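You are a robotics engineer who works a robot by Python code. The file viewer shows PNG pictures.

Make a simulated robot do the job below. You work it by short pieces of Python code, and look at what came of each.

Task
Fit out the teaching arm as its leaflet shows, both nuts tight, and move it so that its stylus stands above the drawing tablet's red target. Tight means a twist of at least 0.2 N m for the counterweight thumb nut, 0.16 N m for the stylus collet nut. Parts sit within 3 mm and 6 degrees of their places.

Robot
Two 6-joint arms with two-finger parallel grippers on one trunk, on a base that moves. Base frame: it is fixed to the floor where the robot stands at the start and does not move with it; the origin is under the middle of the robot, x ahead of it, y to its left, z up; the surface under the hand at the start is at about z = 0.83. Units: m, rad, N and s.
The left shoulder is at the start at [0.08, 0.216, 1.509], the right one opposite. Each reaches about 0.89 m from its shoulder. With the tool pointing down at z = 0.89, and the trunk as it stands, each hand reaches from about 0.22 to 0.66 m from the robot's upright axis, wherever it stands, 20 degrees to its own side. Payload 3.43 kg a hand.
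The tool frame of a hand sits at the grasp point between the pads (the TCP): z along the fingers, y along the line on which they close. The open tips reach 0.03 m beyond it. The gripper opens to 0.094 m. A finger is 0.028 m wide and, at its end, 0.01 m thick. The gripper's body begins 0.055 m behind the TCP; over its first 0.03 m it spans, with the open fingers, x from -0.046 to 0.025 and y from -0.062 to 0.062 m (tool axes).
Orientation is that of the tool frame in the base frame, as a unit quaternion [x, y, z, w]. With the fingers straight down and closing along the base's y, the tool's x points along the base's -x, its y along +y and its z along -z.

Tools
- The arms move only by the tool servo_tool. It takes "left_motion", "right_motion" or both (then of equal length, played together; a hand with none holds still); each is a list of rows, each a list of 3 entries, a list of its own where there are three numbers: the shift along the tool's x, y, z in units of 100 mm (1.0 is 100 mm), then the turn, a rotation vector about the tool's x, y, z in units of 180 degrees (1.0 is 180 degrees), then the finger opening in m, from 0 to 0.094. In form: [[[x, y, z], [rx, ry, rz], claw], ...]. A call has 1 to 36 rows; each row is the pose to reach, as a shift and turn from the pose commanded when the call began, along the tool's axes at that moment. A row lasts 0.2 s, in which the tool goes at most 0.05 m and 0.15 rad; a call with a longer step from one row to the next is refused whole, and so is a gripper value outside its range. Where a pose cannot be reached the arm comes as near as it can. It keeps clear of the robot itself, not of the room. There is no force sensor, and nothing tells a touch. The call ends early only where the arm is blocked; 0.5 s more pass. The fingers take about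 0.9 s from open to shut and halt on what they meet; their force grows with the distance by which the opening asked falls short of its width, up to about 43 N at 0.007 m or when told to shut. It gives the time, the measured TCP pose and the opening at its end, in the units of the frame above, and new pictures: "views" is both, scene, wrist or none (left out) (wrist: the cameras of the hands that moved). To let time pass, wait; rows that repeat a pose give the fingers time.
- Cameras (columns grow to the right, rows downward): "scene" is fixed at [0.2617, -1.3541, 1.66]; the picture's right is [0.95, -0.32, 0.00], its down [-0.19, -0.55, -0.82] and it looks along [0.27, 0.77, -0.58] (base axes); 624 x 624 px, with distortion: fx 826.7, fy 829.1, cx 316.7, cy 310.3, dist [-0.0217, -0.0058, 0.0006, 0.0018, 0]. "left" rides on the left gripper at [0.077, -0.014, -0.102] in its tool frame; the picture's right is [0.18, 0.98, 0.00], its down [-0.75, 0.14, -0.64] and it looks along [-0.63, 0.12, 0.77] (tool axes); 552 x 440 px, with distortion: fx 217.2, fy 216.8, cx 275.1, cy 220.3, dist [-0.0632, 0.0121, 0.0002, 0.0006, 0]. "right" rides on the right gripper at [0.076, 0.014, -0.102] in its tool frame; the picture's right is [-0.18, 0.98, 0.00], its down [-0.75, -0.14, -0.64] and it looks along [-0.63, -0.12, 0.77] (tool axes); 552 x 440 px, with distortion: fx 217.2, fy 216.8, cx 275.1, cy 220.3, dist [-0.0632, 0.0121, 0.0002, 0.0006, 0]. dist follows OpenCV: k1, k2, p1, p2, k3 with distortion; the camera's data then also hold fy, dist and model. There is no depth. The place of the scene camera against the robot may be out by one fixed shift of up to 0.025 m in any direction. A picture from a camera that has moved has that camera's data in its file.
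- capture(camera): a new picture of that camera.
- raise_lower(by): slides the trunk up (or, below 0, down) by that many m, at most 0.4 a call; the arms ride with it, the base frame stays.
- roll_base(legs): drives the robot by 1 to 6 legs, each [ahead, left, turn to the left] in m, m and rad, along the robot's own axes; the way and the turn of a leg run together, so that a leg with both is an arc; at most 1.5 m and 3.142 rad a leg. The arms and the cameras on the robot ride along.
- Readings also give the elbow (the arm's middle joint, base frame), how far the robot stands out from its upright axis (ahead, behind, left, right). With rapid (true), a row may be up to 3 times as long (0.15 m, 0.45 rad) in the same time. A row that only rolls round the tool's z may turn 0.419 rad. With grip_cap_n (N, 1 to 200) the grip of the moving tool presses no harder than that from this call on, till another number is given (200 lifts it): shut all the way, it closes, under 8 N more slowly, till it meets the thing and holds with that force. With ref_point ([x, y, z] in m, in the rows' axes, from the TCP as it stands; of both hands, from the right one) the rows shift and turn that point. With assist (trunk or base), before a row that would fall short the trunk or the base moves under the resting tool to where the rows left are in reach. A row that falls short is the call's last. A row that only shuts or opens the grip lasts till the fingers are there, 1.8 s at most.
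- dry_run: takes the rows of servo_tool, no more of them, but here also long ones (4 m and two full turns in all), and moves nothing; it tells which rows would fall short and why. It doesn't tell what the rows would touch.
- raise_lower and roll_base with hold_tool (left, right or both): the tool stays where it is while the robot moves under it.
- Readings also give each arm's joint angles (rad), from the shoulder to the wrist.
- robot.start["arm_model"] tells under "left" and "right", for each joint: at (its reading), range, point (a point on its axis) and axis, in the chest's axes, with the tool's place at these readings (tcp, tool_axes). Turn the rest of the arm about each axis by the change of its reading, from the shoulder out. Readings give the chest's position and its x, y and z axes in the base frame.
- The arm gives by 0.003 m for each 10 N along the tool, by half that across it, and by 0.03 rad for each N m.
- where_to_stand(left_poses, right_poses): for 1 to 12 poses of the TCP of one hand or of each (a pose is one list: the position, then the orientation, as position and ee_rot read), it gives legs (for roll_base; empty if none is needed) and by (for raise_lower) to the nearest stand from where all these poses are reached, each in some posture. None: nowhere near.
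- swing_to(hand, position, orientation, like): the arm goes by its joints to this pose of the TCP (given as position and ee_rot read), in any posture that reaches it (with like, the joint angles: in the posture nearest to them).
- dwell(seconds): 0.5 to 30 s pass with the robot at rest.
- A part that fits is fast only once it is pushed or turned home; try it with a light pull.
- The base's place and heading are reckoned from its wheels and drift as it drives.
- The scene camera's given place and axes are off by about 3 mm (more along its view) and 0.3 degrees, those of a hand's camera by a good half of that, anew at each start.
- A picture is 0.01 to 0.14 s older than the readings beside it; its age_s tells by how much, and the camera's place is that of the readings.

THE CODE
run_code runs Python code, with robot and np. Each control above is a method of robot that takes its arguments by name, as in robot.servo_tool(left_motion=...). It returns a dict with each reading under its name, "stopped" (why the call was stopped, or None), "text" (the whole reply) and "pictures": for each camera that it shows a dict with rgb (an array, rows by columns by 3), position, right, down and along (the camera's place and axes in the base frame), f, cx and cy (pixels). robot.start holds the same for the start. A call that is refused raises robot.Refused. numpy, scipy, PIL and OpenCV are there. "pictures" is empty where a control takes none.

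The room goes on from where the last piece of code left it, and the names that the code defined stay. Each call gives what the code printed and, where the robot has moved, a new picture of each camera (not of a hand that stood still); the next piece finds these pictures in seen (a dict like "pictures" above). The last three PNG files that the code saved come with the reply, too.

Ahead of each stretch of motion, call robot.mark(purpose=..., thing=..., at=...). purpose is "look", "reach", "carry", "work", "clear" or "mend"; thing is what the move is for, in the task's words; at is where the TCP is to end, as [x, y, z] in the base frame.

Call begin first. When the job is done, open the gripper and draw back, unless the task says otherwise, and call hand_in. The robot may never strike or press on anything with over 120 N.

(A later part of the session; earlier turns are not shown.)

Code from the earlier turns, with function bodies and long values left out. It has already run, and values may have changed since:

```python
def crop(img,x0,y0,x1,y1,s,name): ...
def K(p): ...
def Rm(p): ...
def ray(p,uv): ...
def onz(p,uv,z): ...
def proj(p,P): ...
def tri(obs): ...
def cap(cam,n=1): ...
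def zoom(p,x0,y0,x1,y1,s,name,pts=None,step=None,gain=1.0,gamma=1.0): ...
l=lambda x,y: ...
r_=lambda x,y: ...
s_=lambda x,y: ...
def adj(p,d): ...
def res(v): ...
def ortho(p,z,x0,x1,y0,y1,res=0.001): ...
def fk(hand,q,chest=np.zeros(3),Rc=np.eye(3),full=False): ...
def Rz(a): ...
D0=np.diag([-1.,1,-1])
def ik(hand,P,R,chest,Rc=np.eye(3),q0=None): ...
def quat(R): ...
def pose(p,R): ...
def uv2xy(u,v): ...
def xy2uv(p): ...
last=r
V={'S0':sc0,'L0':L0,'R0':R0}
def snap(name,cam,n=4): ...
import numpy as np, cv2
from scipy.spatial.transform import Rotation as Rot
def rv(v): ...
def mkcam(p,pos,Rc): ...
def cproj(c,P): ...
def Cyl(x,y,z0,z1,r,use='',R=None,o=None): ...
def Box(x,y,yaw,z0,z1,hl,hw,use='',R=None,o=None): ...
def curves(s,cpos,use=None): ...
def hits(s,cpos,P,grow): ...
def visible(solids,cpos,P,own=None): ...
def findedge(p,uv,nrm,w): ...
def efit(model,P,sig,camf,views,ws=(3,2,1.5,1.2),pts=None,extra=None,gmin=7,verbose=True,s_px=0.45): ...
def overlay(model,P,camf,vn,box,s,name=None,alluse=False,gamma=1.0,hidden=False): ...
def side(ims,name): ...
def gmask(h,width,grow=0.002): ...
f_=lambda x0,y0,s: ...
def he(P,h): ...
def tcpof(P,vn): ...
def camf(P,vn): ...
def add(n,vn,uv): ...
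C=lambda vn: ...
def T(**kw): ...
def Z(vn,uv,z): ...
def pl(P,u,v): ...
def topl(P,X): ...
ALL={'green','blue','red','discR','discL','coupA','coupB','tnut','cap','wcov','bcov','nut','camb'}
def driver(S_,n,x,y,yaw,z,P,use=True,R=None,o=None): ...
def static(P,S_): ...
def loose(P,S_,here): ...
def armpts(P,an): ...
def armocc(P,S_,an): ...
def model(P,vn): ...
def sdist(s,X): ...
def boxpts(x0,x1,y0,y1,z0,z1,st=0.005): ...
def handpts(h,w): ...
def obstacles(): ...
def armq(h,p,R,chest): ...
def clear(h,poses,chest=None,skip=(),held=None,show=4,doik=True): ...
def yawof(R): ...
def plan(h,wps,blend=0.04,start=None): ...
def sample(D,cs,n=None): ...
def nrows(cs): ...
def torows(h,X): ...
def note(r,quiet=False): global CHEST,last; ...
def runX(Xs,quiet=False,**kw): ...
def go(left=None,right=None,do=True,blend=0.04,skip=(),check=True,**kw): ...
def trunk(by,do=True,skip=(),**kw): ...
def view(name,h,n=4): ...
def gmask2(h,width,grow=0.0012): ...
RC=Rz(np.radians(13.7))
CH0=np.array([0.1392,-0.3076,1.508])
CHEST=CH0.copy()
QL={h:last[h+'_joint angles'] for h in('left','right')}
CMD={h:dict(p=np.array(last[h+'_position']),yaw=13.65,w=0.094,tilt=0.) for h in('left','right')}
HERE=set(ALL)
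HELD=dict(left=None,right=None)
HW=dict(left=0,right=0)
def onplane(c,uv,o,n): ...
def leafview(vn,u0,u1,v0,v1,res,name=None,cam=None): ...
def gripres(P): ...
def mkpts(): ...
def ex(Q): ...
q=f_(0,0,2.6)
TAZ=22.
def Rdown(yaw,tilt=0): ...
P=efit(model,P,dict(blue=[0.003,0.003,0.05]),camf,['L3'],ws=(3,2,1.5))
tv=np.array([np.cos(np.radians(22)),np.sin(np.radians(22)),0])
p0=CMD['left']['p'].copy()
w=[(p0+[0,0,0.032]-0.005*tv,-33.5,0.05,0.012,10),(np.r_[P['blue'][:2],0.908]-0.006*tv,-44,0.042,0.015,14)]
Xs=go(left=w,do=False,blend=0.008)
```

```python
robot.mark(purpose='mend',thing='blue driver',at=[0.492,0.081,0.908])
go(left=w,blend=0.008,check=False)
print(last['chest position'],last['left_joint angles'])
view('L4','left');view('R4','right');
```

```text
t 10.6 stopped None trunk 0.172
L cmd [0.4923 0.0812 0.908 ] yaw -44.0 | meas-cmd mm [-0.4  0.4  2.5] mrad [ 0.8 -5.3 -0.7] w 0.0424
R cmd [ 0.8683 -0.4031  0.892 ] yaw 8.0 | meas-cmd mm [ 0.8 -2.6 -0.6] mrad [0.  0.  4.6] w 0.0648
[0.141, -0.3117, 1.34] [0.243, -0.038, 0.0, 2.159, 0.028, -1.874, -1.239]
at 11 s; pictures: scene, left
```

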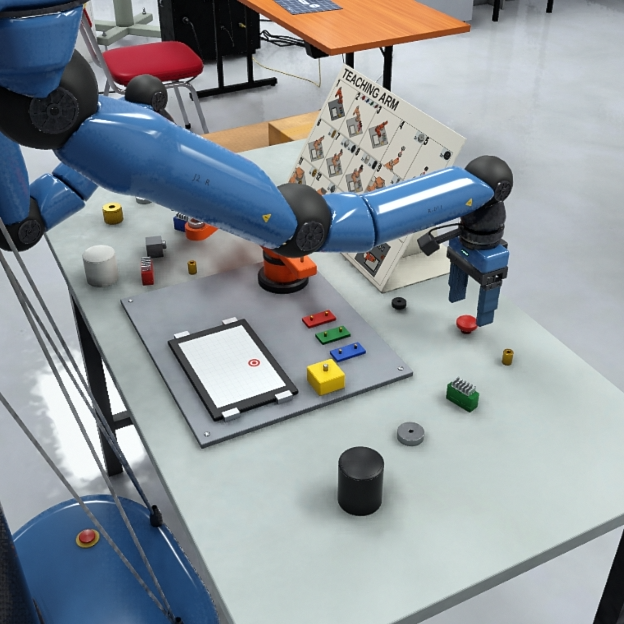

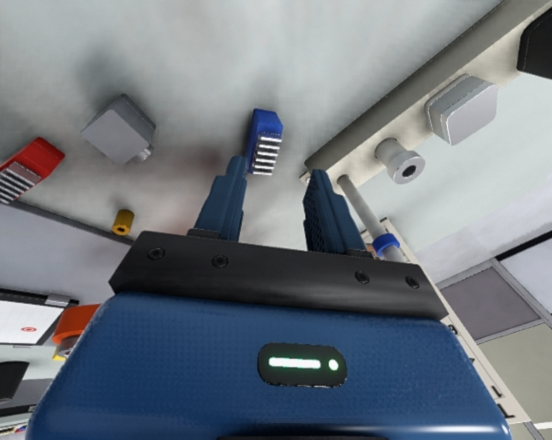

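```python
def useread(vn): V[vn]['tcp']=(V[vn]['read'].copy(),Rot.from_quat(V[vn]['readq']).as_matrix())
DS=[0.0008]*3+[0.002]*3
def loc(vn,extra={},ws=(3,2,1.3),mdl=None,ds=None,verbose=False):
    global P
    useread(vn); P['d:'+vn]=np.zeros(6)
    P=efit(mdl or model,P,dict({'d:'+vn:ds or DS},**extra),camf,[vn],ws=ws,verbose=verbose)
    p,R=tcpof(P,vn); c=V[vn]['cmd']; dr=(Rot.from_matrix(R@Rdown(c['yaw'],c['tilt']).T)).as_rotvec()
    print(vn,'true',p.round(4),'true-cmd',((p-c['p'])*1000).round(1),(dr*1000).round(1),'true-read',(P['d:'+vn]*1000).round(1),{k:P[k].round(4) for k in extra},'n',sum(len(o[1]) for o in efit.obs[vn]))
    return p,R
loc('L4',dict(blue=[0.003,0.003,0.05]),verbose=True); loc('R4',verbose=True)
overlay(model,P,camf,'L4',(0,60,330,260),4.5,'a.png');
```

```text
{'L4': (265, 0.22)}
  d:L4 [-0.0002  0.0012  0.     -0.0006 -0.0001  0.0013] +- [0.11 0.14 0.25 0.47 1.33 0.27]
  blue [ 0.4968  0.0855 -0.7297] +- [0.16 0.16 6.95]
L4 true [0.4917 0.0828 0.9105] true-cmd [-0.7  1.6  2.5] [ 0.3 -5.4  0.6] true-read [-0.2  1.2  0.  -0.6 -0.1  1.3] {'blue': array([ 0.4968,  0.0855, -0.7297])} n 265
{'R4': (175, 0.23)}
  d:R4 [-0.0006  0.0009 -0.0013 -0.0043  0.0015 -0.0029] +- [0.09 0.1  0.1  0.8  1.21 0.3 ]
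R4 true [ 0.8685 -0.4048  0.8901] true-cmd [ 0.2 -1.8 -1.9] [-4.3  1.5  1.7] true-read [-0.6  0.9 -1.3 -4.3  1.5 -2.9] {} n 175
at 11 s; pictures: a.png
```

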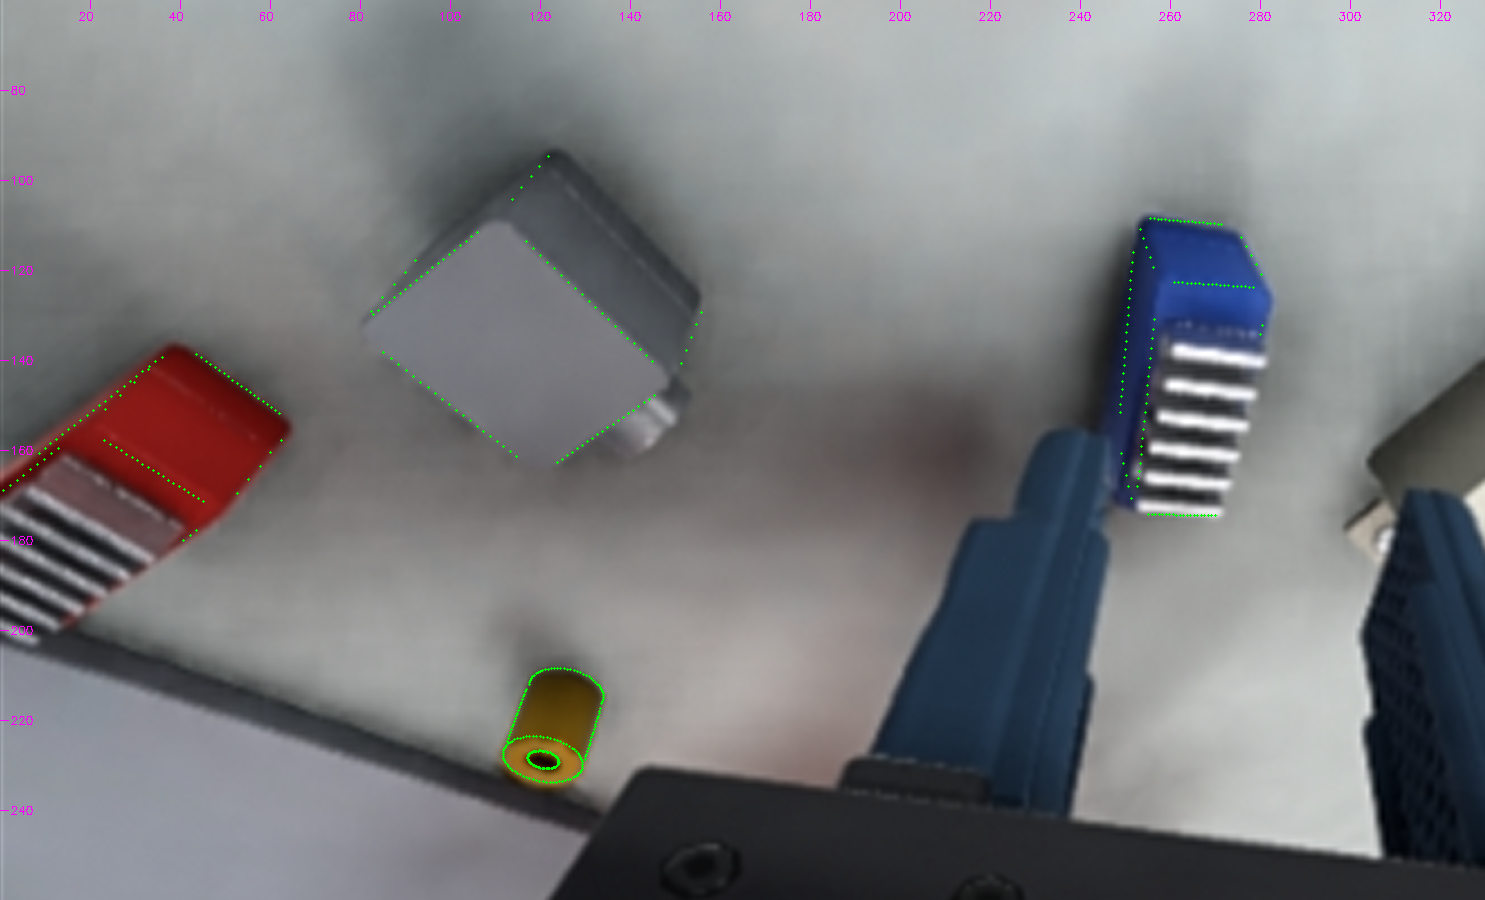

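```python
robot.mark(purpose='reach',thing='red stop cap and blue driver',at=[0.868,-0.403,0.853])
pb=np.r_[P['blue'][:2],0.857]-[-0.0007,0.0012,0.0022]; pc=np.r_[P['cap'],0.853]-[0.0003,-0.0018,-0.0015]
wl=[(pb+[-0.003,-0.001,0.026],-42.5,0.042,0.012,6),(pb,-42,0.042,0.012,0)]; wr=[(pc,8,0.056,0.012)]
Xs=go(left=wl,right=wr,blend=0.01)
print(last['left_joint angles'],last['right_joint angles'])
view('L5','left');view('R5','right')
loc('L5'); loc('R5')
side([overlay(model,P,camf,'L5',(200,110,360,260),5),overlay(model,P,camf,'R5',(190,120,350,270),5)],'a.png')
```

```text
left clear(mm): [('finger', 'table', np.float64(8.0), 5), ('finger', 'rack', np.float64(9.5), 5), ('finger', 'blue', np.float64(11.1), 4), ('finger', 'bluef', np.float64(12.3), 3)]
right clear(mm): [('finger', 'table', np.float64(7.7), 5), ('finger', 'cap', np.float64(8.7), 5), ('finger', 'caps', np.float64(17.8), 5), ('finger', 'coupB', np.float64(46.7), 5)]
rows 6 hands apart 0.61
t 13.1 stopped None trunk 0.172
L cmd [0.4975 0.0843 0.8548] yaw -42.0 | meas-cmd mm [ 0.2 -0.1  3.4] mrad [ 5.2  2.3 -3.5] w 0.0424
R cmd [ 0.8673 -0.401   0.8545] yaw 8.0 | meas-cmd mm [ 1.  -0.7  1.5] mrad [-2.  -0.1  4.6] w 0.0558
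[0.225, 0.065, 0.0, 1.887, -0.003, -1.95, -1.201] [0.075, 0.824, 0.0, 0.675, -0.002, -1.496, 0.021]
L5 true [0.4977 0.0849 0.8577] true-cmd [0.2 0.6 2.9] [ 5.2  0.3 -2.6] true-read [ 0.   0.7 -0.5  0.  -2.   0.8] {} n 180
R5 true [ 0.8673 -0.4018  0.8537] true-cmd [ 0.  -0.8 -0.8] [-1.6 -1.   2.7] true-read [-1.  -0.1 -2.3  0.4 -0.9 -1.9] {} n 134
at 13 s; pictures: scene, right, left, a.png
```

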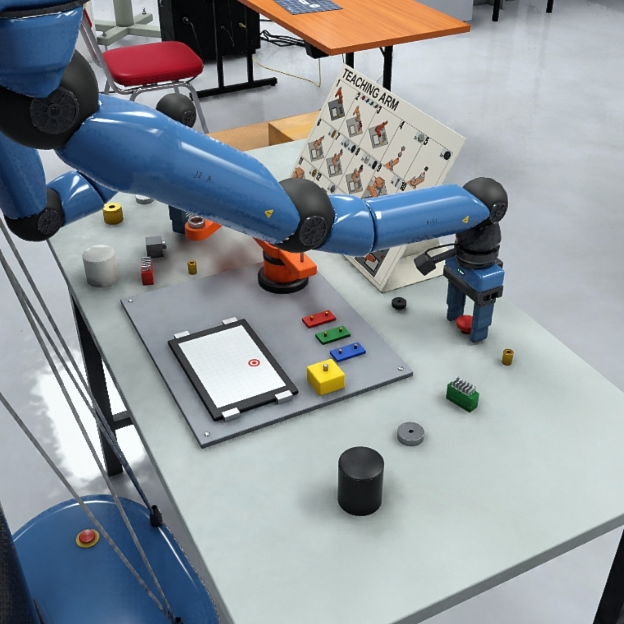

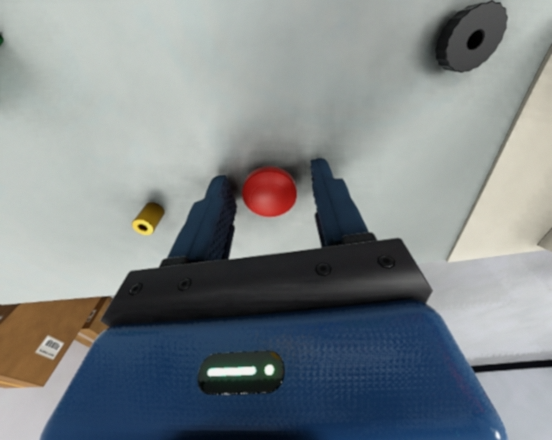

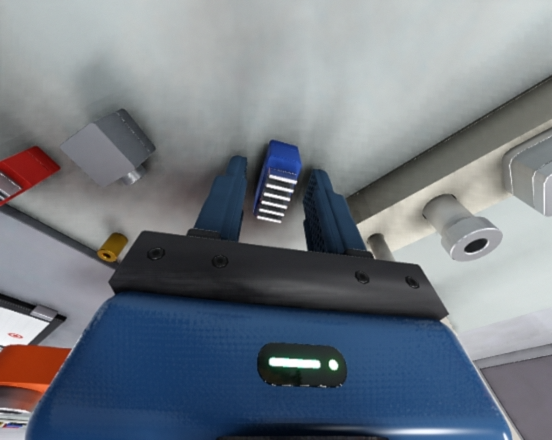

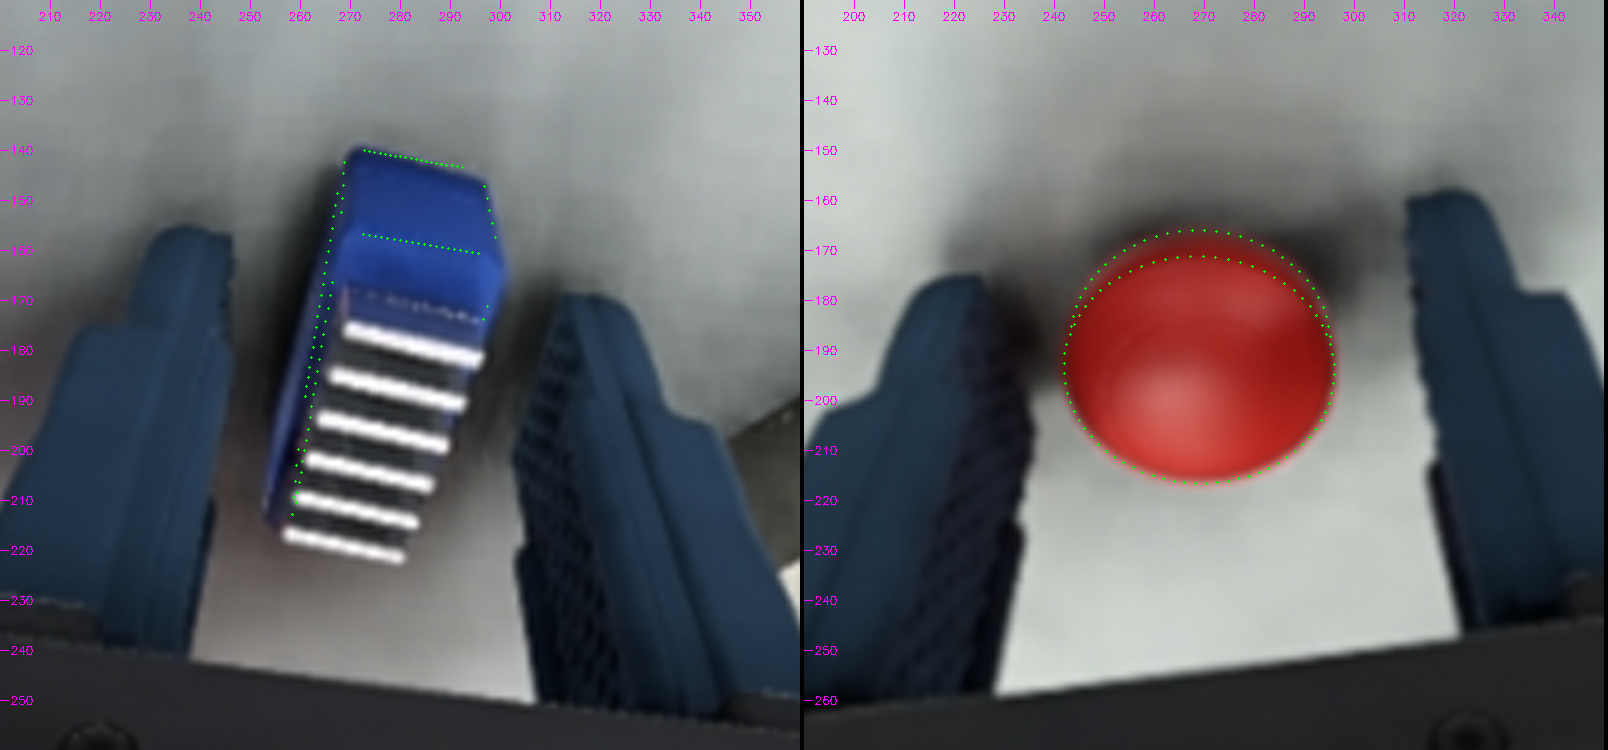

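```python
def grip(left=None,right=None,**kw):
    Xs={h:np.array([np.r_[CMD[h]['p'],CMD[h]['yaw'],w_,CMD[h]['tilt']]]) for h,w_ in(('left',left),('right',right)) if w_ is not None}
    return runX(Xs,**kw)
grip(left=0,right=0)
HERE-={'blue','cap'}
view('L6','left');view('R6','right')
side([zoom(V['L6'],220,120,340,250,6.5,None,gamma=0.8),zoom(V['R6'],210,135,330,265,6.5,None,gamma=0.8)],'a.png')
```

```text
t 14.2 stopped None trunk 0.172
L cmd [0.4975 0.0843 0.8548] yaw -42.0 | meas-cmd mm [0.5 0.  2.9] mrad [ 5.2  2.3 -3.5] w 0.0196
R cmd [ 0.8673 -0.401   0.8545] yaw 8.0 | meas-cmd mm [ 0.5 -0.6  0. ] mrad [-2.1  1.9  4.6] w 0.0339
at 14 s; pictures: scene, right, left, a.png
```

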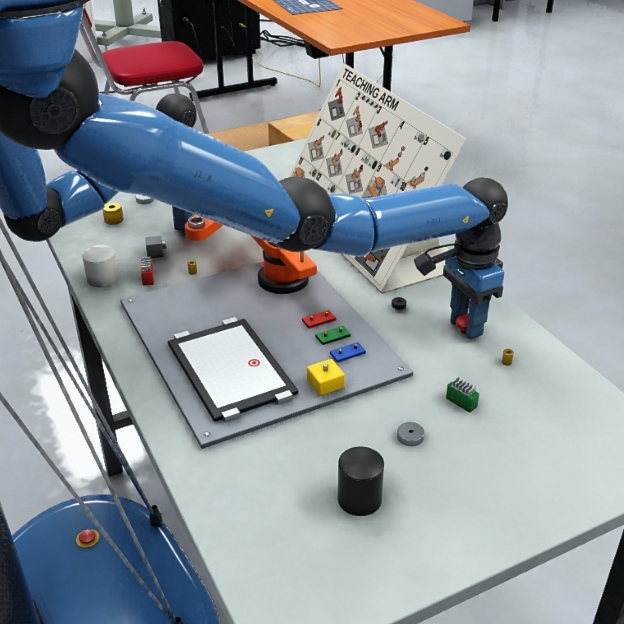

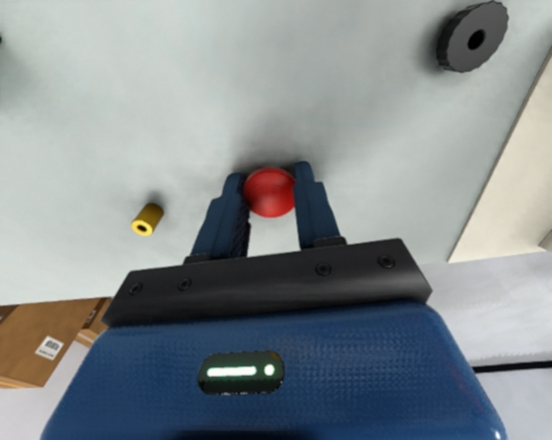

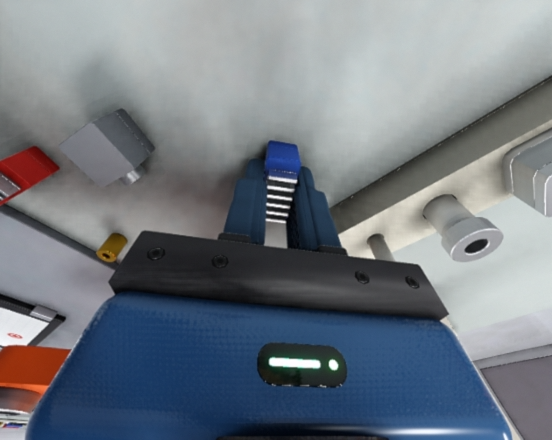

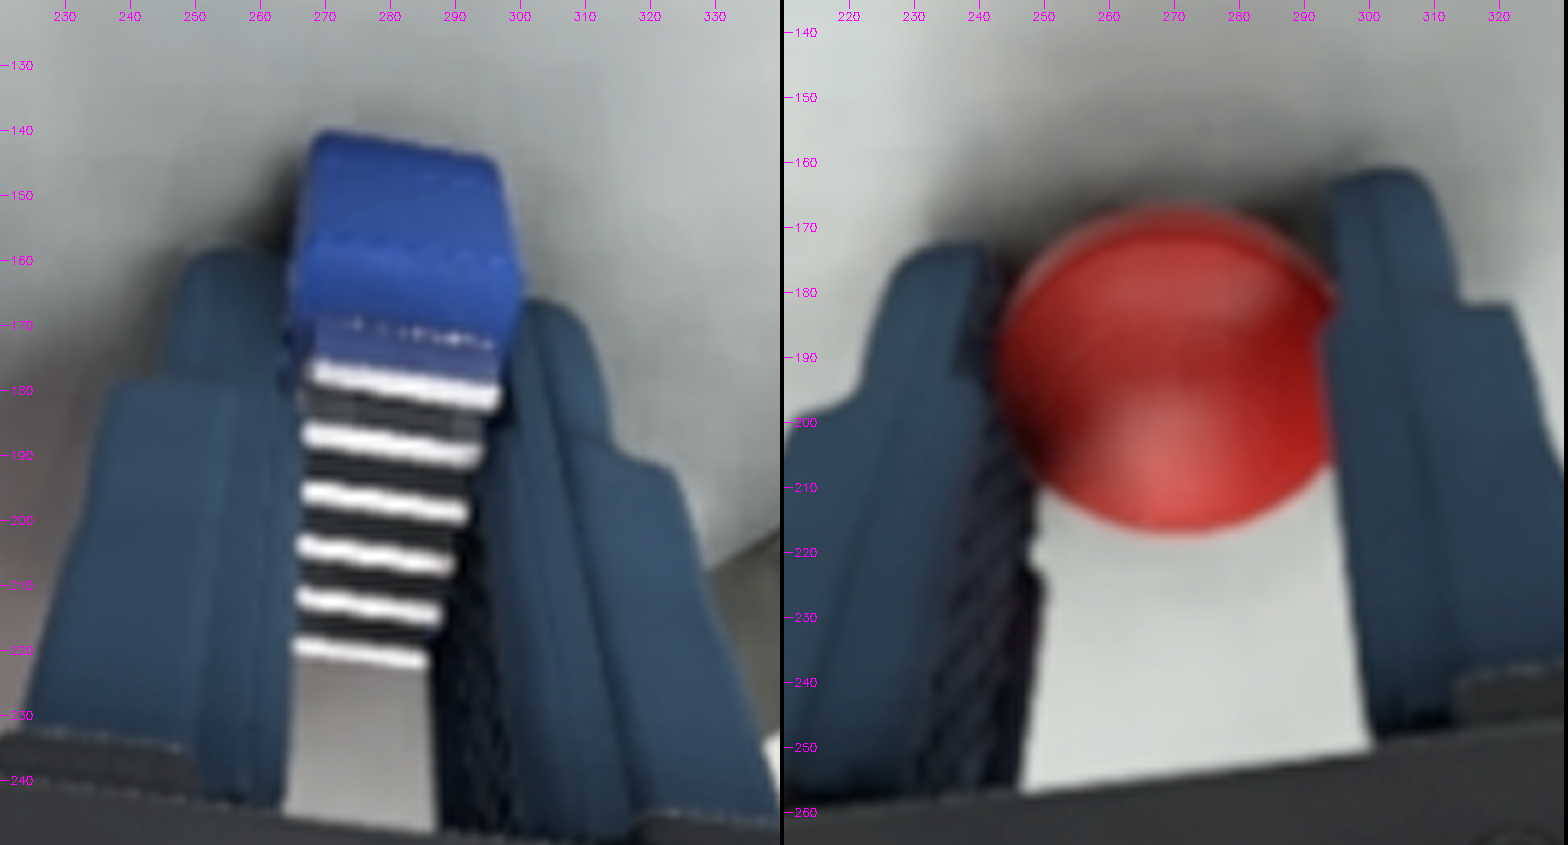

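```python
loc('L6'); loc('R6')
p,R=tcpof(P,'L6')
fp=np.array([(282.5,179.5),(280.3,188.5),(279.2,197.5),(277.8,205.5),(276.8,213.3),(275.4,221)])
for h_ in(0.032,0.034,0.036,0.038):
    X=(onz(C('L6'),fp,P['zt']+h_)-p)@R; print(h_,X[:,0].round(4),X[:,0].mean().round(4),X[:,1].mean().round(4))
print('near bottom',(onz(C('L6'),np.array([(270,140.),(296,144.3)]),P['zt'])-p)@R)
for h_ in(0.024,0.026,0.028): print('near top',(onz(C('L6'),np.array([(266,156.),(299.5,161.)]),P['zt']+h_)-p)@R)
print('fin foot',(onz(C('L6'),np.array([(269,169.),(296.5,172.8)]),P['zt']+0.026)-p)@R)
print('fin ends',(onz(C('L6'),np.array([(268,177.3),(296.8,181.)]),P['zt']+0.034)-p)@R)
```

```text
L6 true [0.4981 0.0852 0.8574] true-cmd [0.5 0.9 2.6] [ 5.1  0.9 -2.7] true-read [ 0.1  0.9 -0.3 -0.1 -1.4  0.7] {} n 134
R6 true [ 0.8672 -0.4014  0.8527] true-cmd [-0.1 -0.5 -1.8] [-3.6  0.8  2. ] true-read [-0.6  0.2 -1.8 -1.5 -1.1 -2.5] {} n 84
0.032 [ 0.0133  0.0071  0.0007 -0.0054 -0.0116 -0.0182] -0.0023 0.0014
0.034 [ 0.0144  0.0083  0.002  -0.0039 -0.0101 -0.0166] -0.001 0.0011
0.036 [ 0.0155  0.0096  0.0034 -0.0025 -0.0085 -0.0149] 0.0004 0.0008
0.038 [ 0.0166  0.0108  0.0047 -0.0011 -0.007  -0.0132] 0.0018 0.0005
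near bottom [[ 0.0234 -0.0089  0.0407]
 [ 0.0236  0.0087  0.0408]]
near top [[ 0.0223 -0.0106  0.0167]
 [ 0.0227  0.0091  0.0168]]
near top [[ 0.0231 -0.0107  0.0147]
 [ 0.0236  0.0087  0.0148]]
near top [[ 0.024  -0.0107  0.0127]
 [ 0.0244  0.0083  0.0128]]
fin foot [[ 0.0155 -0.0077  0.0147]
 [ 0.016   0.0088  0.0147]]
fin ends [[ 0.0143 -0.0079  0.0067]
 [ 0.0149  0.0086  0.0067]]
at 14 s; pictures: none, as the robot has not moved
```

```python
P['drv']=np.array([0.023,0.0097,0.027,0.0160,0.0082,0.036])
V['R6']['here']=V['R6']['here']|{'cap'}; loc('R6',dict(cap=0.002,capd=0.001))
p,R=tcpof(P,'R6'); INH={}
INH['right']=(np.r_[P['cap'],P['zt']]-p)@R; INH['left']=np.array([0.0003,0,0.0407]); print(INH)
def heldpts(r,h,zb,hl=None):
    return boxpts(-(hl or r*0.8),(hl or r*0.8),-r*(1 if hl else 0.8),r*(1 if hl else 0.8),zb-h,zb,0.004)
HELD['left']=heldpts(0.01,0.036,0.0407,0.023); HELD['right']=heldpts(0.0175,0.02,0.036); HW.update(left=0.02,right=0.034)
robot.mark(purpose='carry',thing='red stop cap',at=[0.597,-0.464,0.889])
trunk(0.057)
yx=np.array(pl(P,*P['yb'][:2])); print(yx,P['Xypin'])
go(right=[([0.80,-0.42,0.925],8,0,0.04),([yx[0]+0.04,yx[1],0.918],8,0,0.04),([*yx,0.913],8,0,0.03)])
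view('R7','right'); loc('R7')
overlay(model,P,camf,'R7',(150,0,552,270),4,'a.png');
```

```text
R6 true [ 0.8672 -0.4014  0.8527] true-cmd [-0.2 -0.5 -1.8] [-3.6  0.5  2. ] true-read [-0.6  0.2 -1.8 -1.5 -1.3 -2.6] {'cap': array([ 0.8672, -0.4018]), 'capd': array([0.0174, 0.0129, 0.0203, 0.0084])} n 116
{'right': array([ 0.    , -0.0003,  0.0359]), 'left': array([0.0003, 0.    , 0.0407])}
left clear(mm): [('held', 'table', np.float64(-2.7), 0), ('finger', 'table', np.float64(8.0), 0), ('body', 'stylus', np.float64(15.9), 0), ('finger', 'rack', np.float64(18.0), 0)]
right clear(mm): [('held', 'table', np.float64(1.7), 0), ('finger', 'table', np.float64(7.7), 0), ('finger', 'coupB', np.float64(57.6), 0), ('finger', 'coupBh', np.float64(62.2), 0)]
t 15.5 stopped None trunk 0.115
L cmd [0.4975 0.0843 0.9118] yaw -42.0 | meas-cmd mm [ 1.1 -0.3  4.6] mrad [ 5.2  2.3 -3.5] w 0.0196
R cmd [ 0.8673 -0.401   0.9115] yaw 8.0 | meas-cmd mm [-0.2 -1.9  0.5] mrad [-2.1  1.9  4.6] w 0.0339
[ 0.5969 -0.4644] [ 0.5967 -0.4643  0.8633]
right clear(mm): [('held', 'yb', np.float64(23.8), 8), ('finger', 'yb', np.float64(29.8), 8), ('held', 'tablet', np.float64(49.0), 8), ('held', 'pe', np.float64(51.8), 8)]
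rows 9 hands apart 0.558
t 17.7 stopped None trunk 0.115
L cmd [0.4975 0.0843 0.9118] yaw -42.0 | meas-cmd mm [ 1.  -0.3  4.7] mrad [ 5.2  2.3 -3.5] w 0.0196
R cmd [ 0.5969 -0.4644  0.913 ] yaw 8.0 | meas-cmd mm [-2.3 -1.5  0.8] mrad [-2.1  1.9  4.6] w 0.0339
R7 true [ 0.5947 -0.4659  0.9119] true-cmd [-2.2 -1.4 -1.1] [ 1.8 -1.1  3.5] true-read [ 0.1  0.  -1.9  4.  -2.9 -1.1] {} n 257
at 18 s; pictures: scene, right, left, a.png
```

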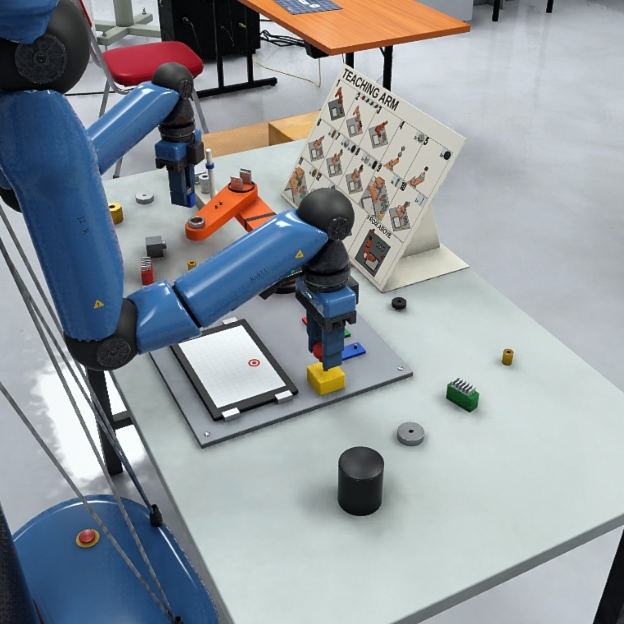

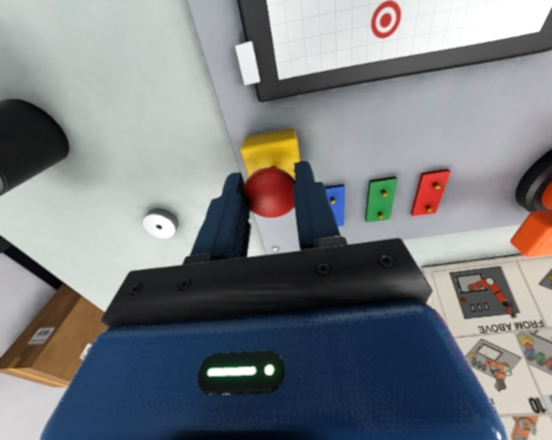

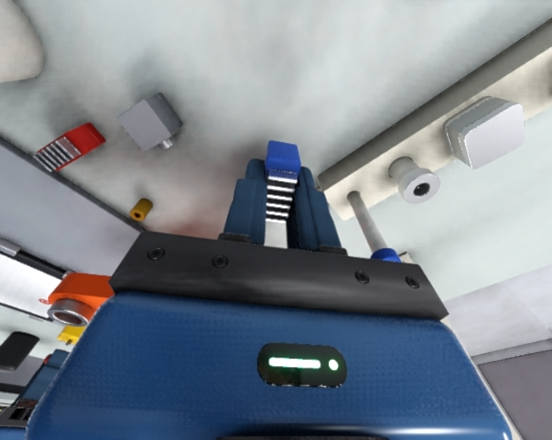

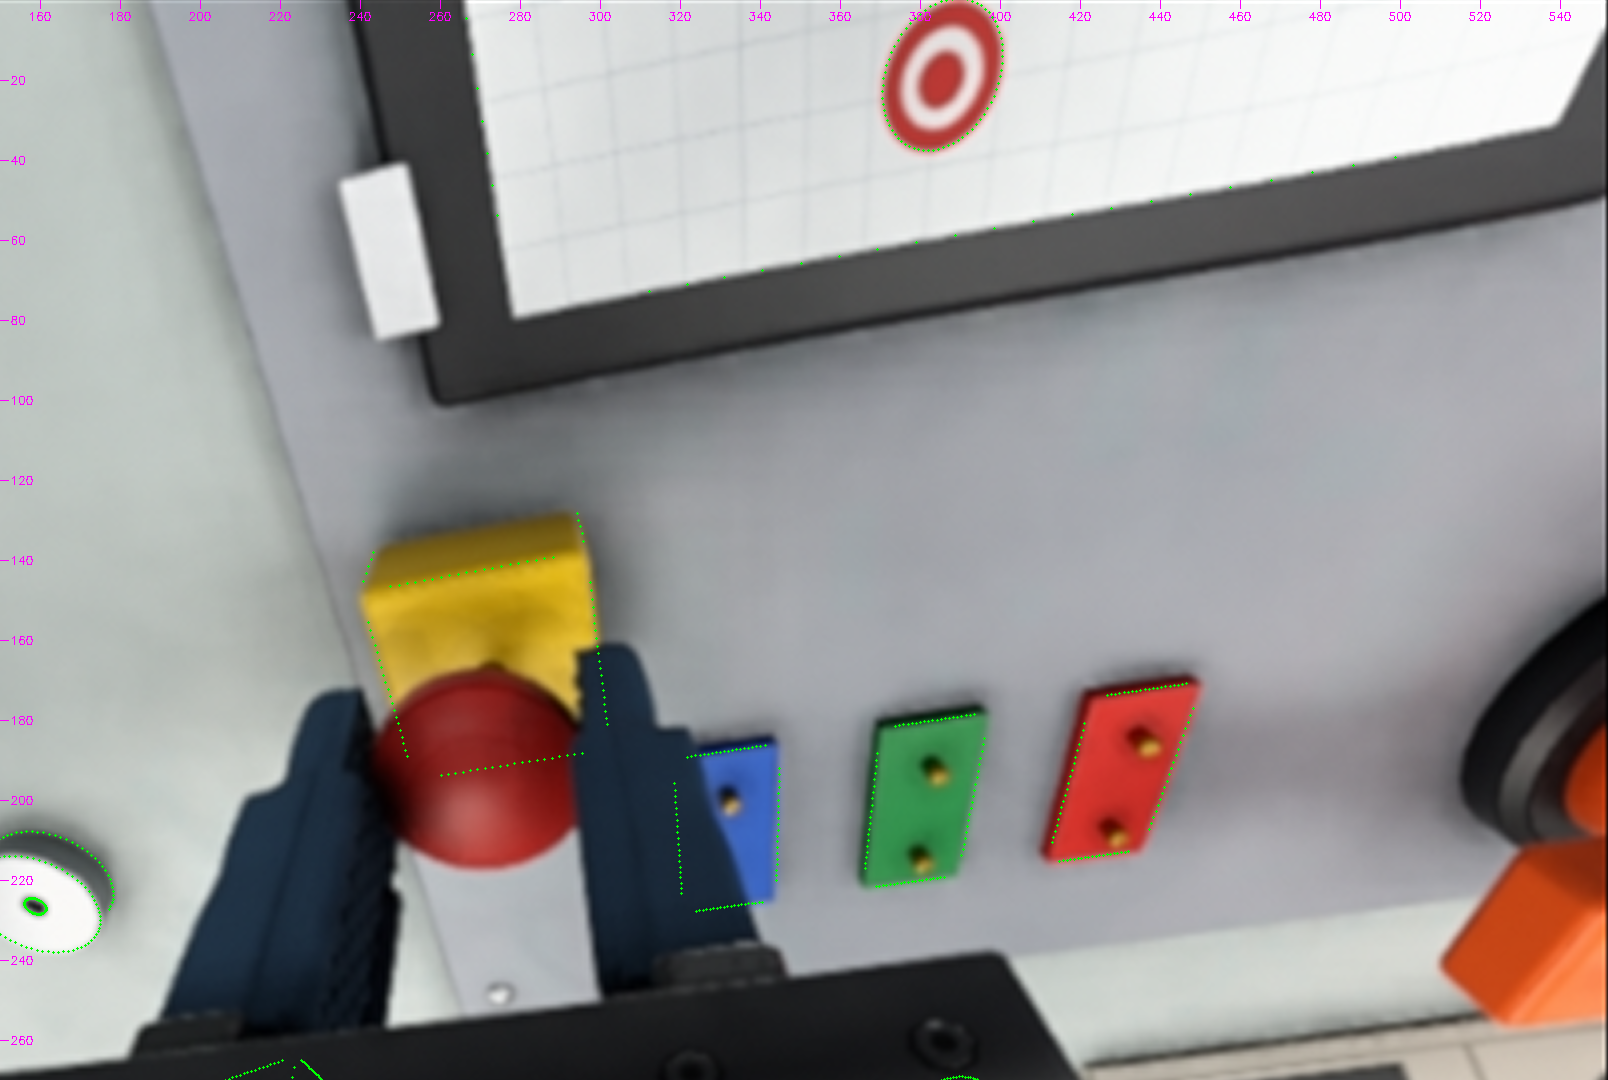

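```python
FL=np.diag([1.,-1,-1])  # part frame (z up) in tool axes
def heldframe(P,vn):
    p,R=tcpof(P,vn); q=P['in_'+V[vn]['cam']]
    return p+R@q[:3], R@FL@rv(q[3:])
def shape(S_,kind,P,o,R,n='held',use=True):
    u=lambda s:s if use else ''
    if kind=='cap': r,h0,h,rs=P['capd']; S_[n]=dict(Cyl(0,0,h0,h,r,u('tb'),R,o),halo=0.002); S_[n+'s']=Cyl(0,0,0,h0,rs,'',R,o)
    elif kind=='drv':
        hl,hw,h,fl,fw,fh=P['drv']; S_[n]=dict(Box(0,0,0,0,h,hl,hw,u('tb'),R,o),halo=0.002)
        for i in range(6): S_[n+'f%d'%i]=dict(Box(0,0,0,h,fh,0.0008,fw,u('t'),R,o+R[:,0]*(i-2.5)*0.006),sides=(1,3),m=5,halo=0.002 if i in(0,5) else 0)
    elif kind=='disc': r,h,rh=P['disc']; S_[n]=dict(Cyl(0,0,0,h,r,u('tb'),R,o),halo=0.002); S_[n+'h']=dict(Cyl(0,0,h-1e-4,h,rh,u('t'),R,o),n=16)
    elif kind=='coup': r,h,rh=P['coup']; S_[n]=dict(Cyl(0,0,0,h,r,u('tb'),R,o),halo=0.002); S_[n+'h']=dict(Cyl(0,0,h-1e-4,h,rh,u('t'),R,o),n=16)
    elif kind=='tnut': r,h0,h,rh=P['tn']; S_[n]=dict(Cyl(0,0,h0,h,r,u('tb'),R,o),halo=0.002); S_[n+'h']=dict(Cyl(0,0,h-1e-4,h,rh,u('t'),R,o),n=16)
    else: SHAPES[kind](S_,P,o,R,n,u)
SHAPES={}
def placed(P,S_,pl_set,an):
    a_=P['pl'][2]
    for n,v_ in(('red',P['sock'][0]),('green',0),('blue',P['sock'][1])):
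        if n in pl_set: shape(S_,'drv',P,np.r_[pl(P,0,v_),P['zs']],Rz(a_),'p'+n,use=False); S_['p'+n]['halo']=0.003
    if 'cap' in pl_set: shape(S_,'cap',P,np.r_[pl(P,*P['yb'][:2]),P['zy']],np.eye(3),'pcap',use=False)
def model(P,vn):
    S_={}; v=V[vn]; static(P,S_); loose(P,S_,v['here']); armocc(P,S_,v['arm']); placed(P,S_,v.get('placed',()),v['arm'])
    if v.get('held'): shape(S_,v['held'],P,*heldframe(P,vn))
    return S_
KIND=dict(left='drv',right='cap')
P['in_left']=np.r_[INH['left'],0,0,0]; P['in_right']=np.r_[INH['right'],0,0,0]
def look(vn,h,extra={},inh=True,**kw):
    view(vn,h); V[vn]['held']=KIND[h]; ex_=dict(extra)
    if KIND[h] and inh: ex_['in_'+h]=[0.001,0.001,1e-5,1e-5,1e-5,0.01 if KIND[h] in('drv','mot','camb') else 1e-5]
    loc(vn,ex_,**kw)
    if KIND[h]:
        o,R=heldframe(P,vn); print('  held part at',o.round(4),'yaw',round(np.degrees(np.arctan2(-R[1,0],-R[0,0])),2)); return o
    return tcpof(P,vn)[0]
def shift(h,d,yaw=0,w=None,sp=0.01,**kw):
    c=CMD[h]; return go(**{h:[(c['p']+d,c['yaw']+yaw,c['w'] if w is None else w,sp)]},check=False,**kw)
V['R7']['held']='cap'; loc('R7',{'in_right':[0.001,0.001,1e-5,1e-5,1e-5,1e-5]}); o,_=heldframe(P,'R7'); print(o)
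tgt=np.r_[0.5968,-0.4644,0.8658]
shift('right',tgt-o,sp=0.008)
o=look('R8','right'); print('err mm',(o-tgt)*1000)
view('S4','scene'); side([overlay(model,P,camf,'R8',(210,110,350,250),6),zoom(V['S4'],295,320,365,400,10,None)],'a.png')
```

```text
R7 true [ 0.5947 -0.4659  0.9119] true-cmd [-2.2 -1.5 -1.1] [ 1.9 -1.   3.5] true-read [ 0.1  0.  -1.9  4.  -2.9 -1.1] {'in_right': array([-0.0002, -0.0001,  0.0359,  0.    , -0.    , -0.    ])} n 288
[ 0.5949 -0.4659  0.876 ]
t 18.4 stopped None trunk 0.115
L cmd [0.4975 0.0843 0.9118] yaw -42.0 | meas-cmd mm [ 1.  -0.3  4.7] mrad [ 5.2  2.3 -3.5] w 0.0196
R cmd [ 0.5988 -0.4629  0.9028] yaw 8.0 | meas-cmd mm [-0.5 -0.7  0.3] mrad [-2.1  1.9  4.6] w 0.0339
R8 true [ 0.5984 -0.4639  0.9011] true-cmd [-0.4 -1.  -1.7] [ 1.6 -0.3  3.2] true-read [ 0.1 -0.3 -2.   3.7 -2.1 -1.4] {'in_right': array([-0.0002, -0.0003,  0.0359, -0.    , -0.    , -0.    ])} n 275
  held part at [ 0.5986 -0.4641  0.8652] yaw 8.18
err mm [ 1.8117  0.3456 -0.6236]
at 18 s; pictures: scene, right, a.png
```

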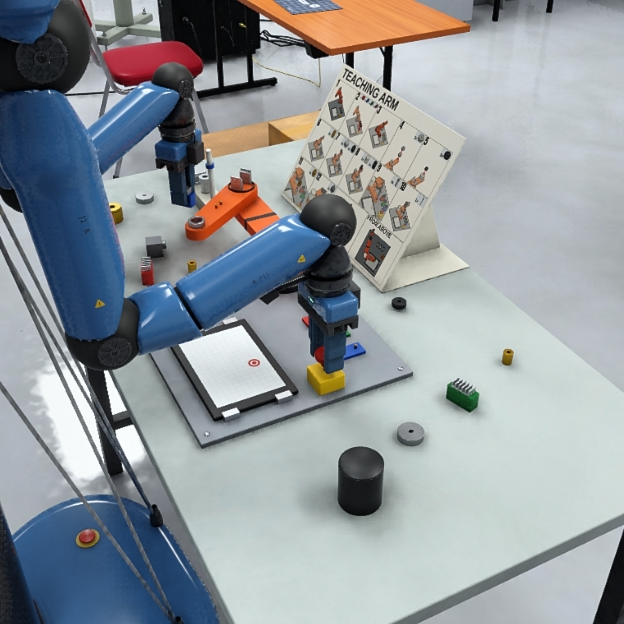

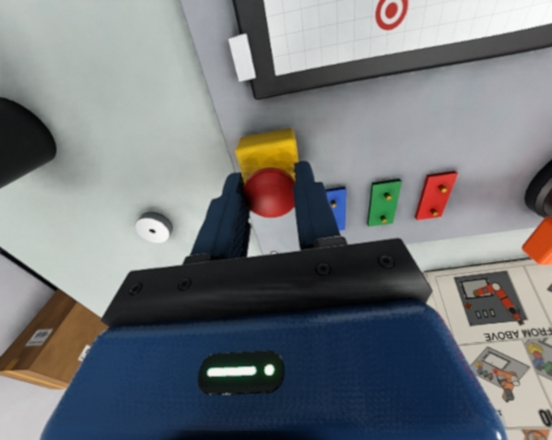

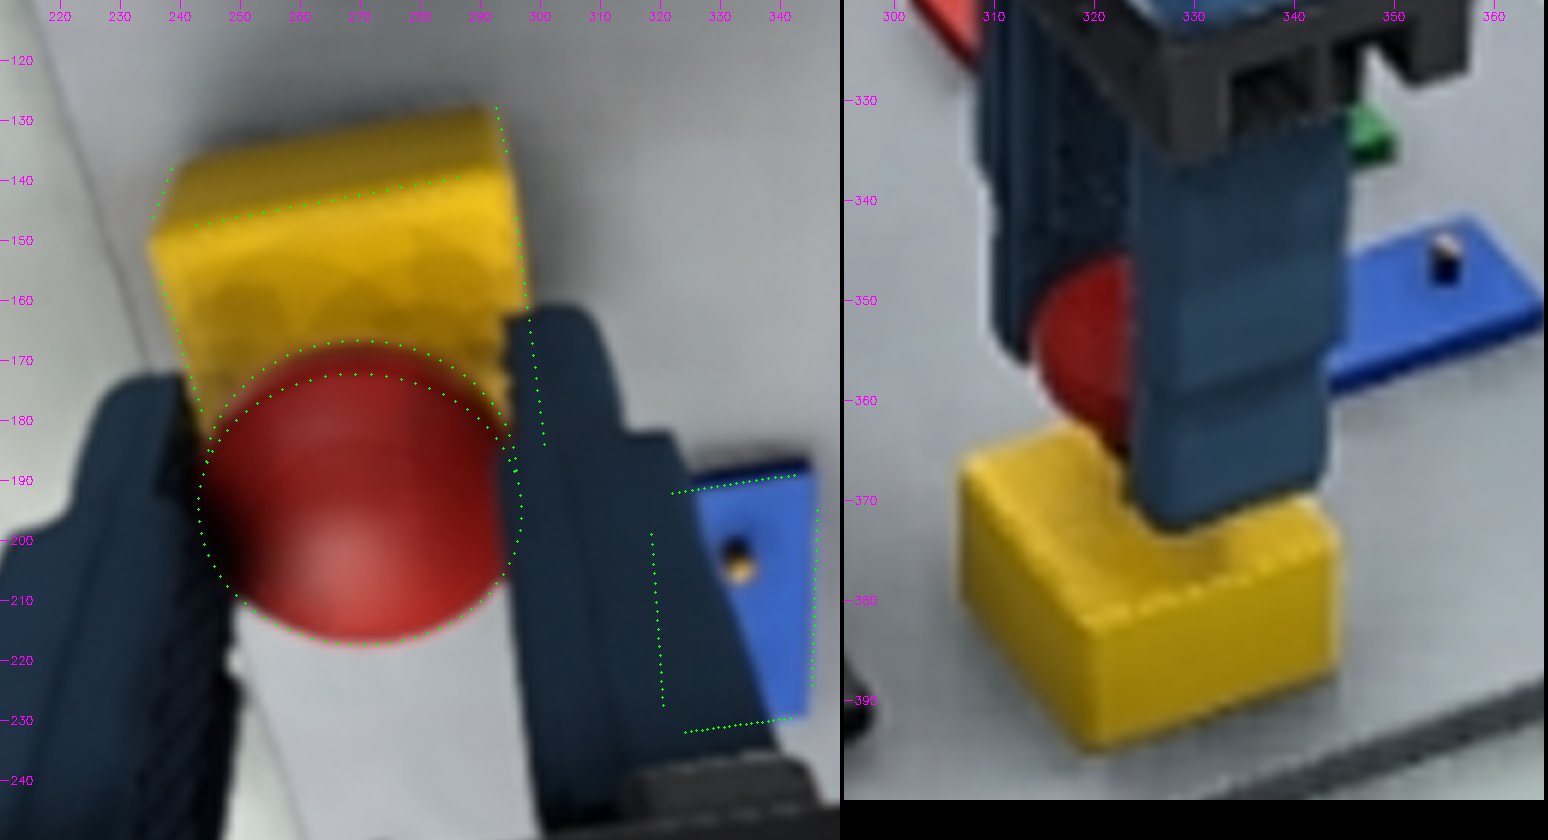

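```python
tgt=np.r_[0.5968,-0.4644,0.8642]
shift('right',(tgt-o),sp=0.008)
o=look('R9','right'); print('err mm',(o-tgt)*1000)
```

```text
t 18.8 stopped None trunk 0.115
L cmd [0.4975 0.0843 0.9118] yaw -42.0 | meas-cmd mm [ 0.9 -0.4  4.7] mrad [ 5.2  2.3 -3.5] w 0.0196
R cmd [ 0.597  -0.4632  0.9018] yaw 8.0 | meas-cmd mm [-0.8 -0.5  0.9] mrad [-2.  -0.1  4.6] w 0.0339
R9 true [ 0.5963 -0.4642  0.9009] true-cmd [-0.7 -1.  -1. ] [ 1.1 -1.7  3.4] true-read [ 0.1 -0.5 -1.8  3.1 -1.5 -1.2] {'in_right': array([-0.0002, -0.0002,  0.0359, -0.    , -0.    , -0.    ])} n 275
  held part at [ 0.5966 -0.4644  0.8649] yaw 8.19
err mm [-0.227  -0.0052  0.7402]
at 19 s; pictures: scene
```

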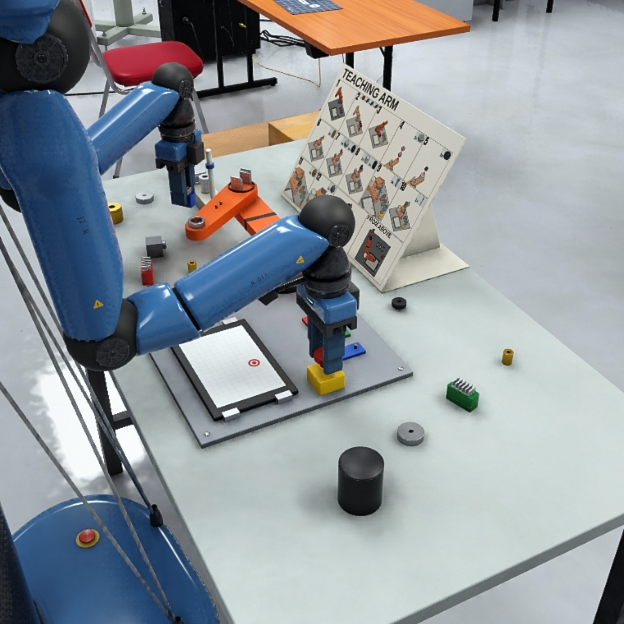

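```python
robot.mark(purpose='work',thing='red stop cap',at=[0.597,-0.464,0.888])
shift('right',[0.0002,0,-0.007],sp=0.003)
o=look('R10','right')
```

```text
t 19.8 stopped None trunk 0.115
L cmd [0.4975 0.0843 0.9118] yaw -42.0 | meas-cmd mm [-0.4 -0.1  3.9] mrad [ 5.2  2.3 -3.5] w 0.0196
R cmd [ 0.5972 -0.4632  0.8948] yaw 8.0 | meas-cmd mm [ 0.4 -1.5  3.3] mrad [-2.  -0.1  4.6] w 0.0339
R10 true [ 0.5965 -0.4646  0.8965] true-cmd [-0.7 -1.3  1.6] [ 0.3 -0.5  3.5] true-read [-1.1  0.1 -1.6  2.3 -0.3 -1.1] {'in_right': array([-0.    , -0.0003,  0.0359, -0.    , -0.    , -0.    ])} n 271
  held part at [ 0.5966 -0.4649  0.8605] yaw 8.2
at 20 s; pictures: scene, right
```

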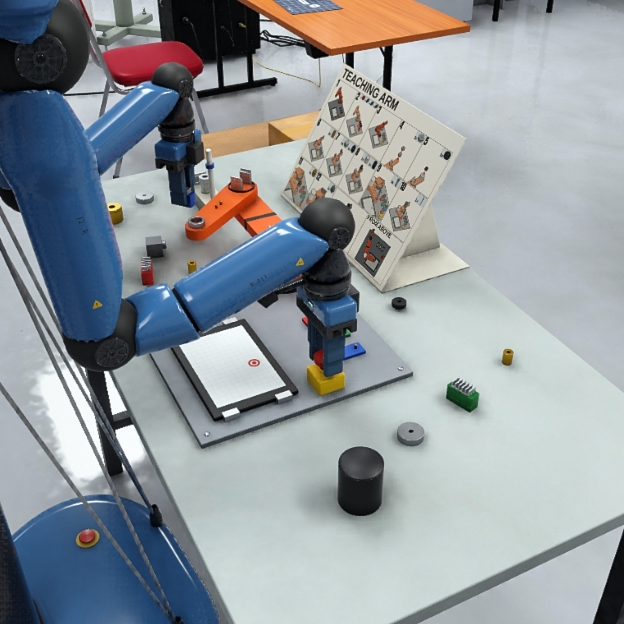

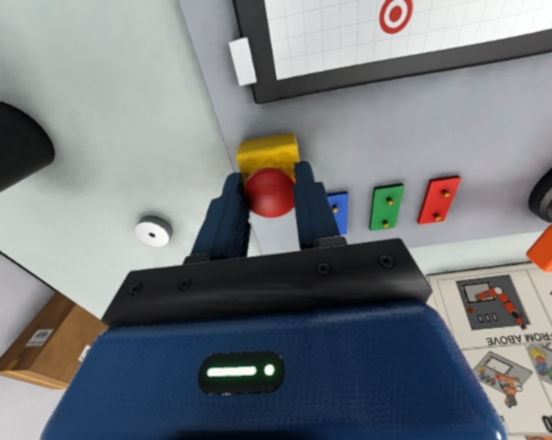

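```python
shift('right',[0,0.0002,-0.004],sp=0.002)
o=look('R11','right')
```

```text
t 21.0 stopped None trunk 0.115
L cmd [0.4975 0.0843 0.9118] yaw -42.0 | meas-cmd mm [-0.8  0.   4. ] mrad [ 4.5  0.4 -3.5] w 0.0196
R cmd [ 0.5972 -0.463   0.8908] yaw 8.0 | meas-cmd mm [-1.2 -1.7  4.3] mrad [-4.  -0.3  4.6] w 0.0339
R11 true [ 0.5964 -0.4645  0.8935] true-cmd [-0.8 -1.5  2.7] [-0.9 -0.2  2.9] true-read [ 0.4  0.2 -1.6  3.1  0.1 -1.6] {'in_right': array([-0.0001, -0.0003,  0.0359, -0.    , -0.    , -0.    ])} n 270
  held part at [ 0.5966 -0.4648  0.8576] yaw 8.17
at 21 s; pictures: scene
```

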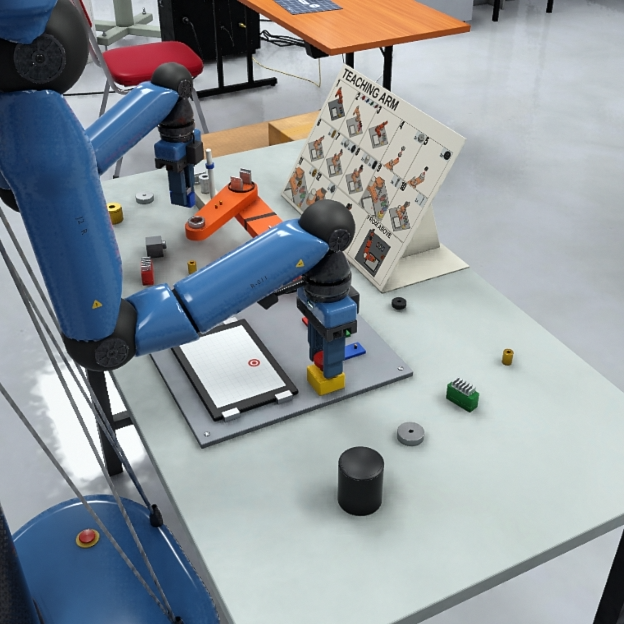

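```python
shift('right',[0,0.0002,-0.0075],sp=0.0025)
o=look('R12','right')
```

```text
t 22.0 stopped None trunk 0.115
L cmd [0.4975 0.0843 0.9118] yaw -42.0 | meas-cmd mm [-1.6 -0.6  3.9] mrad [ 5.6 -2.2 -3.5] w 0.0196
R cmd [ 0.5972 -0.4628  0.8833] yaw 8.0 | meas-cmd mm [ 0.  -1.3  9.4] mrad [-3.9 -2.3  2.6] w 0.0339
R12 true [ 0.5963 -0.4645  0.8911] true-cmd [-0.8 -1.7  7.8] [-0.7 -3.4  2.8] true-read [-0.9 -0.4 -1.6  3.1 -1.1  0.3] {'in_right': array([-0.0001, -0.0002,  0.0359, -0.    , -0.    , -0.    ])} n 271
  held part at [ 0.5966 -0.4647  0.8552] yaw 8.16
at 22 s; pictures: scene
```

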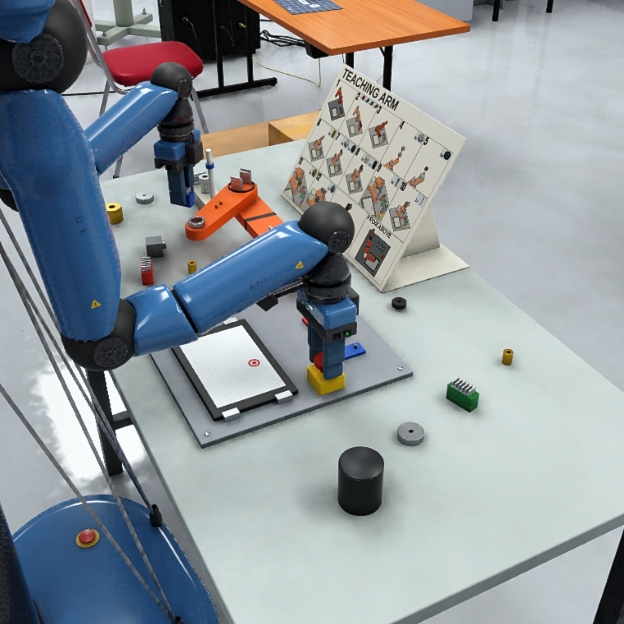

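```python
shift('right',[0,0,-0.0025],sp=0.0025)
o=look('R13','right')
```

```text
t 22.6 stopped None trunk 0.115
L cmd [0.4975 0.0843 0.9118] yaw -42.0 | meas-cmd mm [-2.  -0.5  4. ] mrad [ 5.6 -2.2 -3.5] w 0.0196
R cmd [ 0.5972 -0.4628  0.8808] yaw 8.0 | meas-cmd mm [-0.1 -1.3 11.9] mrad [-3.9 -2.3  2.6] w 0.0339
R13 true [ 0.5963 -0.4645  0.8911] true-cmd [-0.8 -1.7 10.3] [-1.  -3.9  2.7] true-read [-0.8 -0.4 -1.6  2.9 -1.7  0.2] {'in_right': array([-0.0001, -0.0002,  0.0359, -0.    , -0.    , -0.    ])} n 271
  held part at [ 0.5966 -0.4647  0.8552] yaw 8.16
at 23 s; pictures: scene
```

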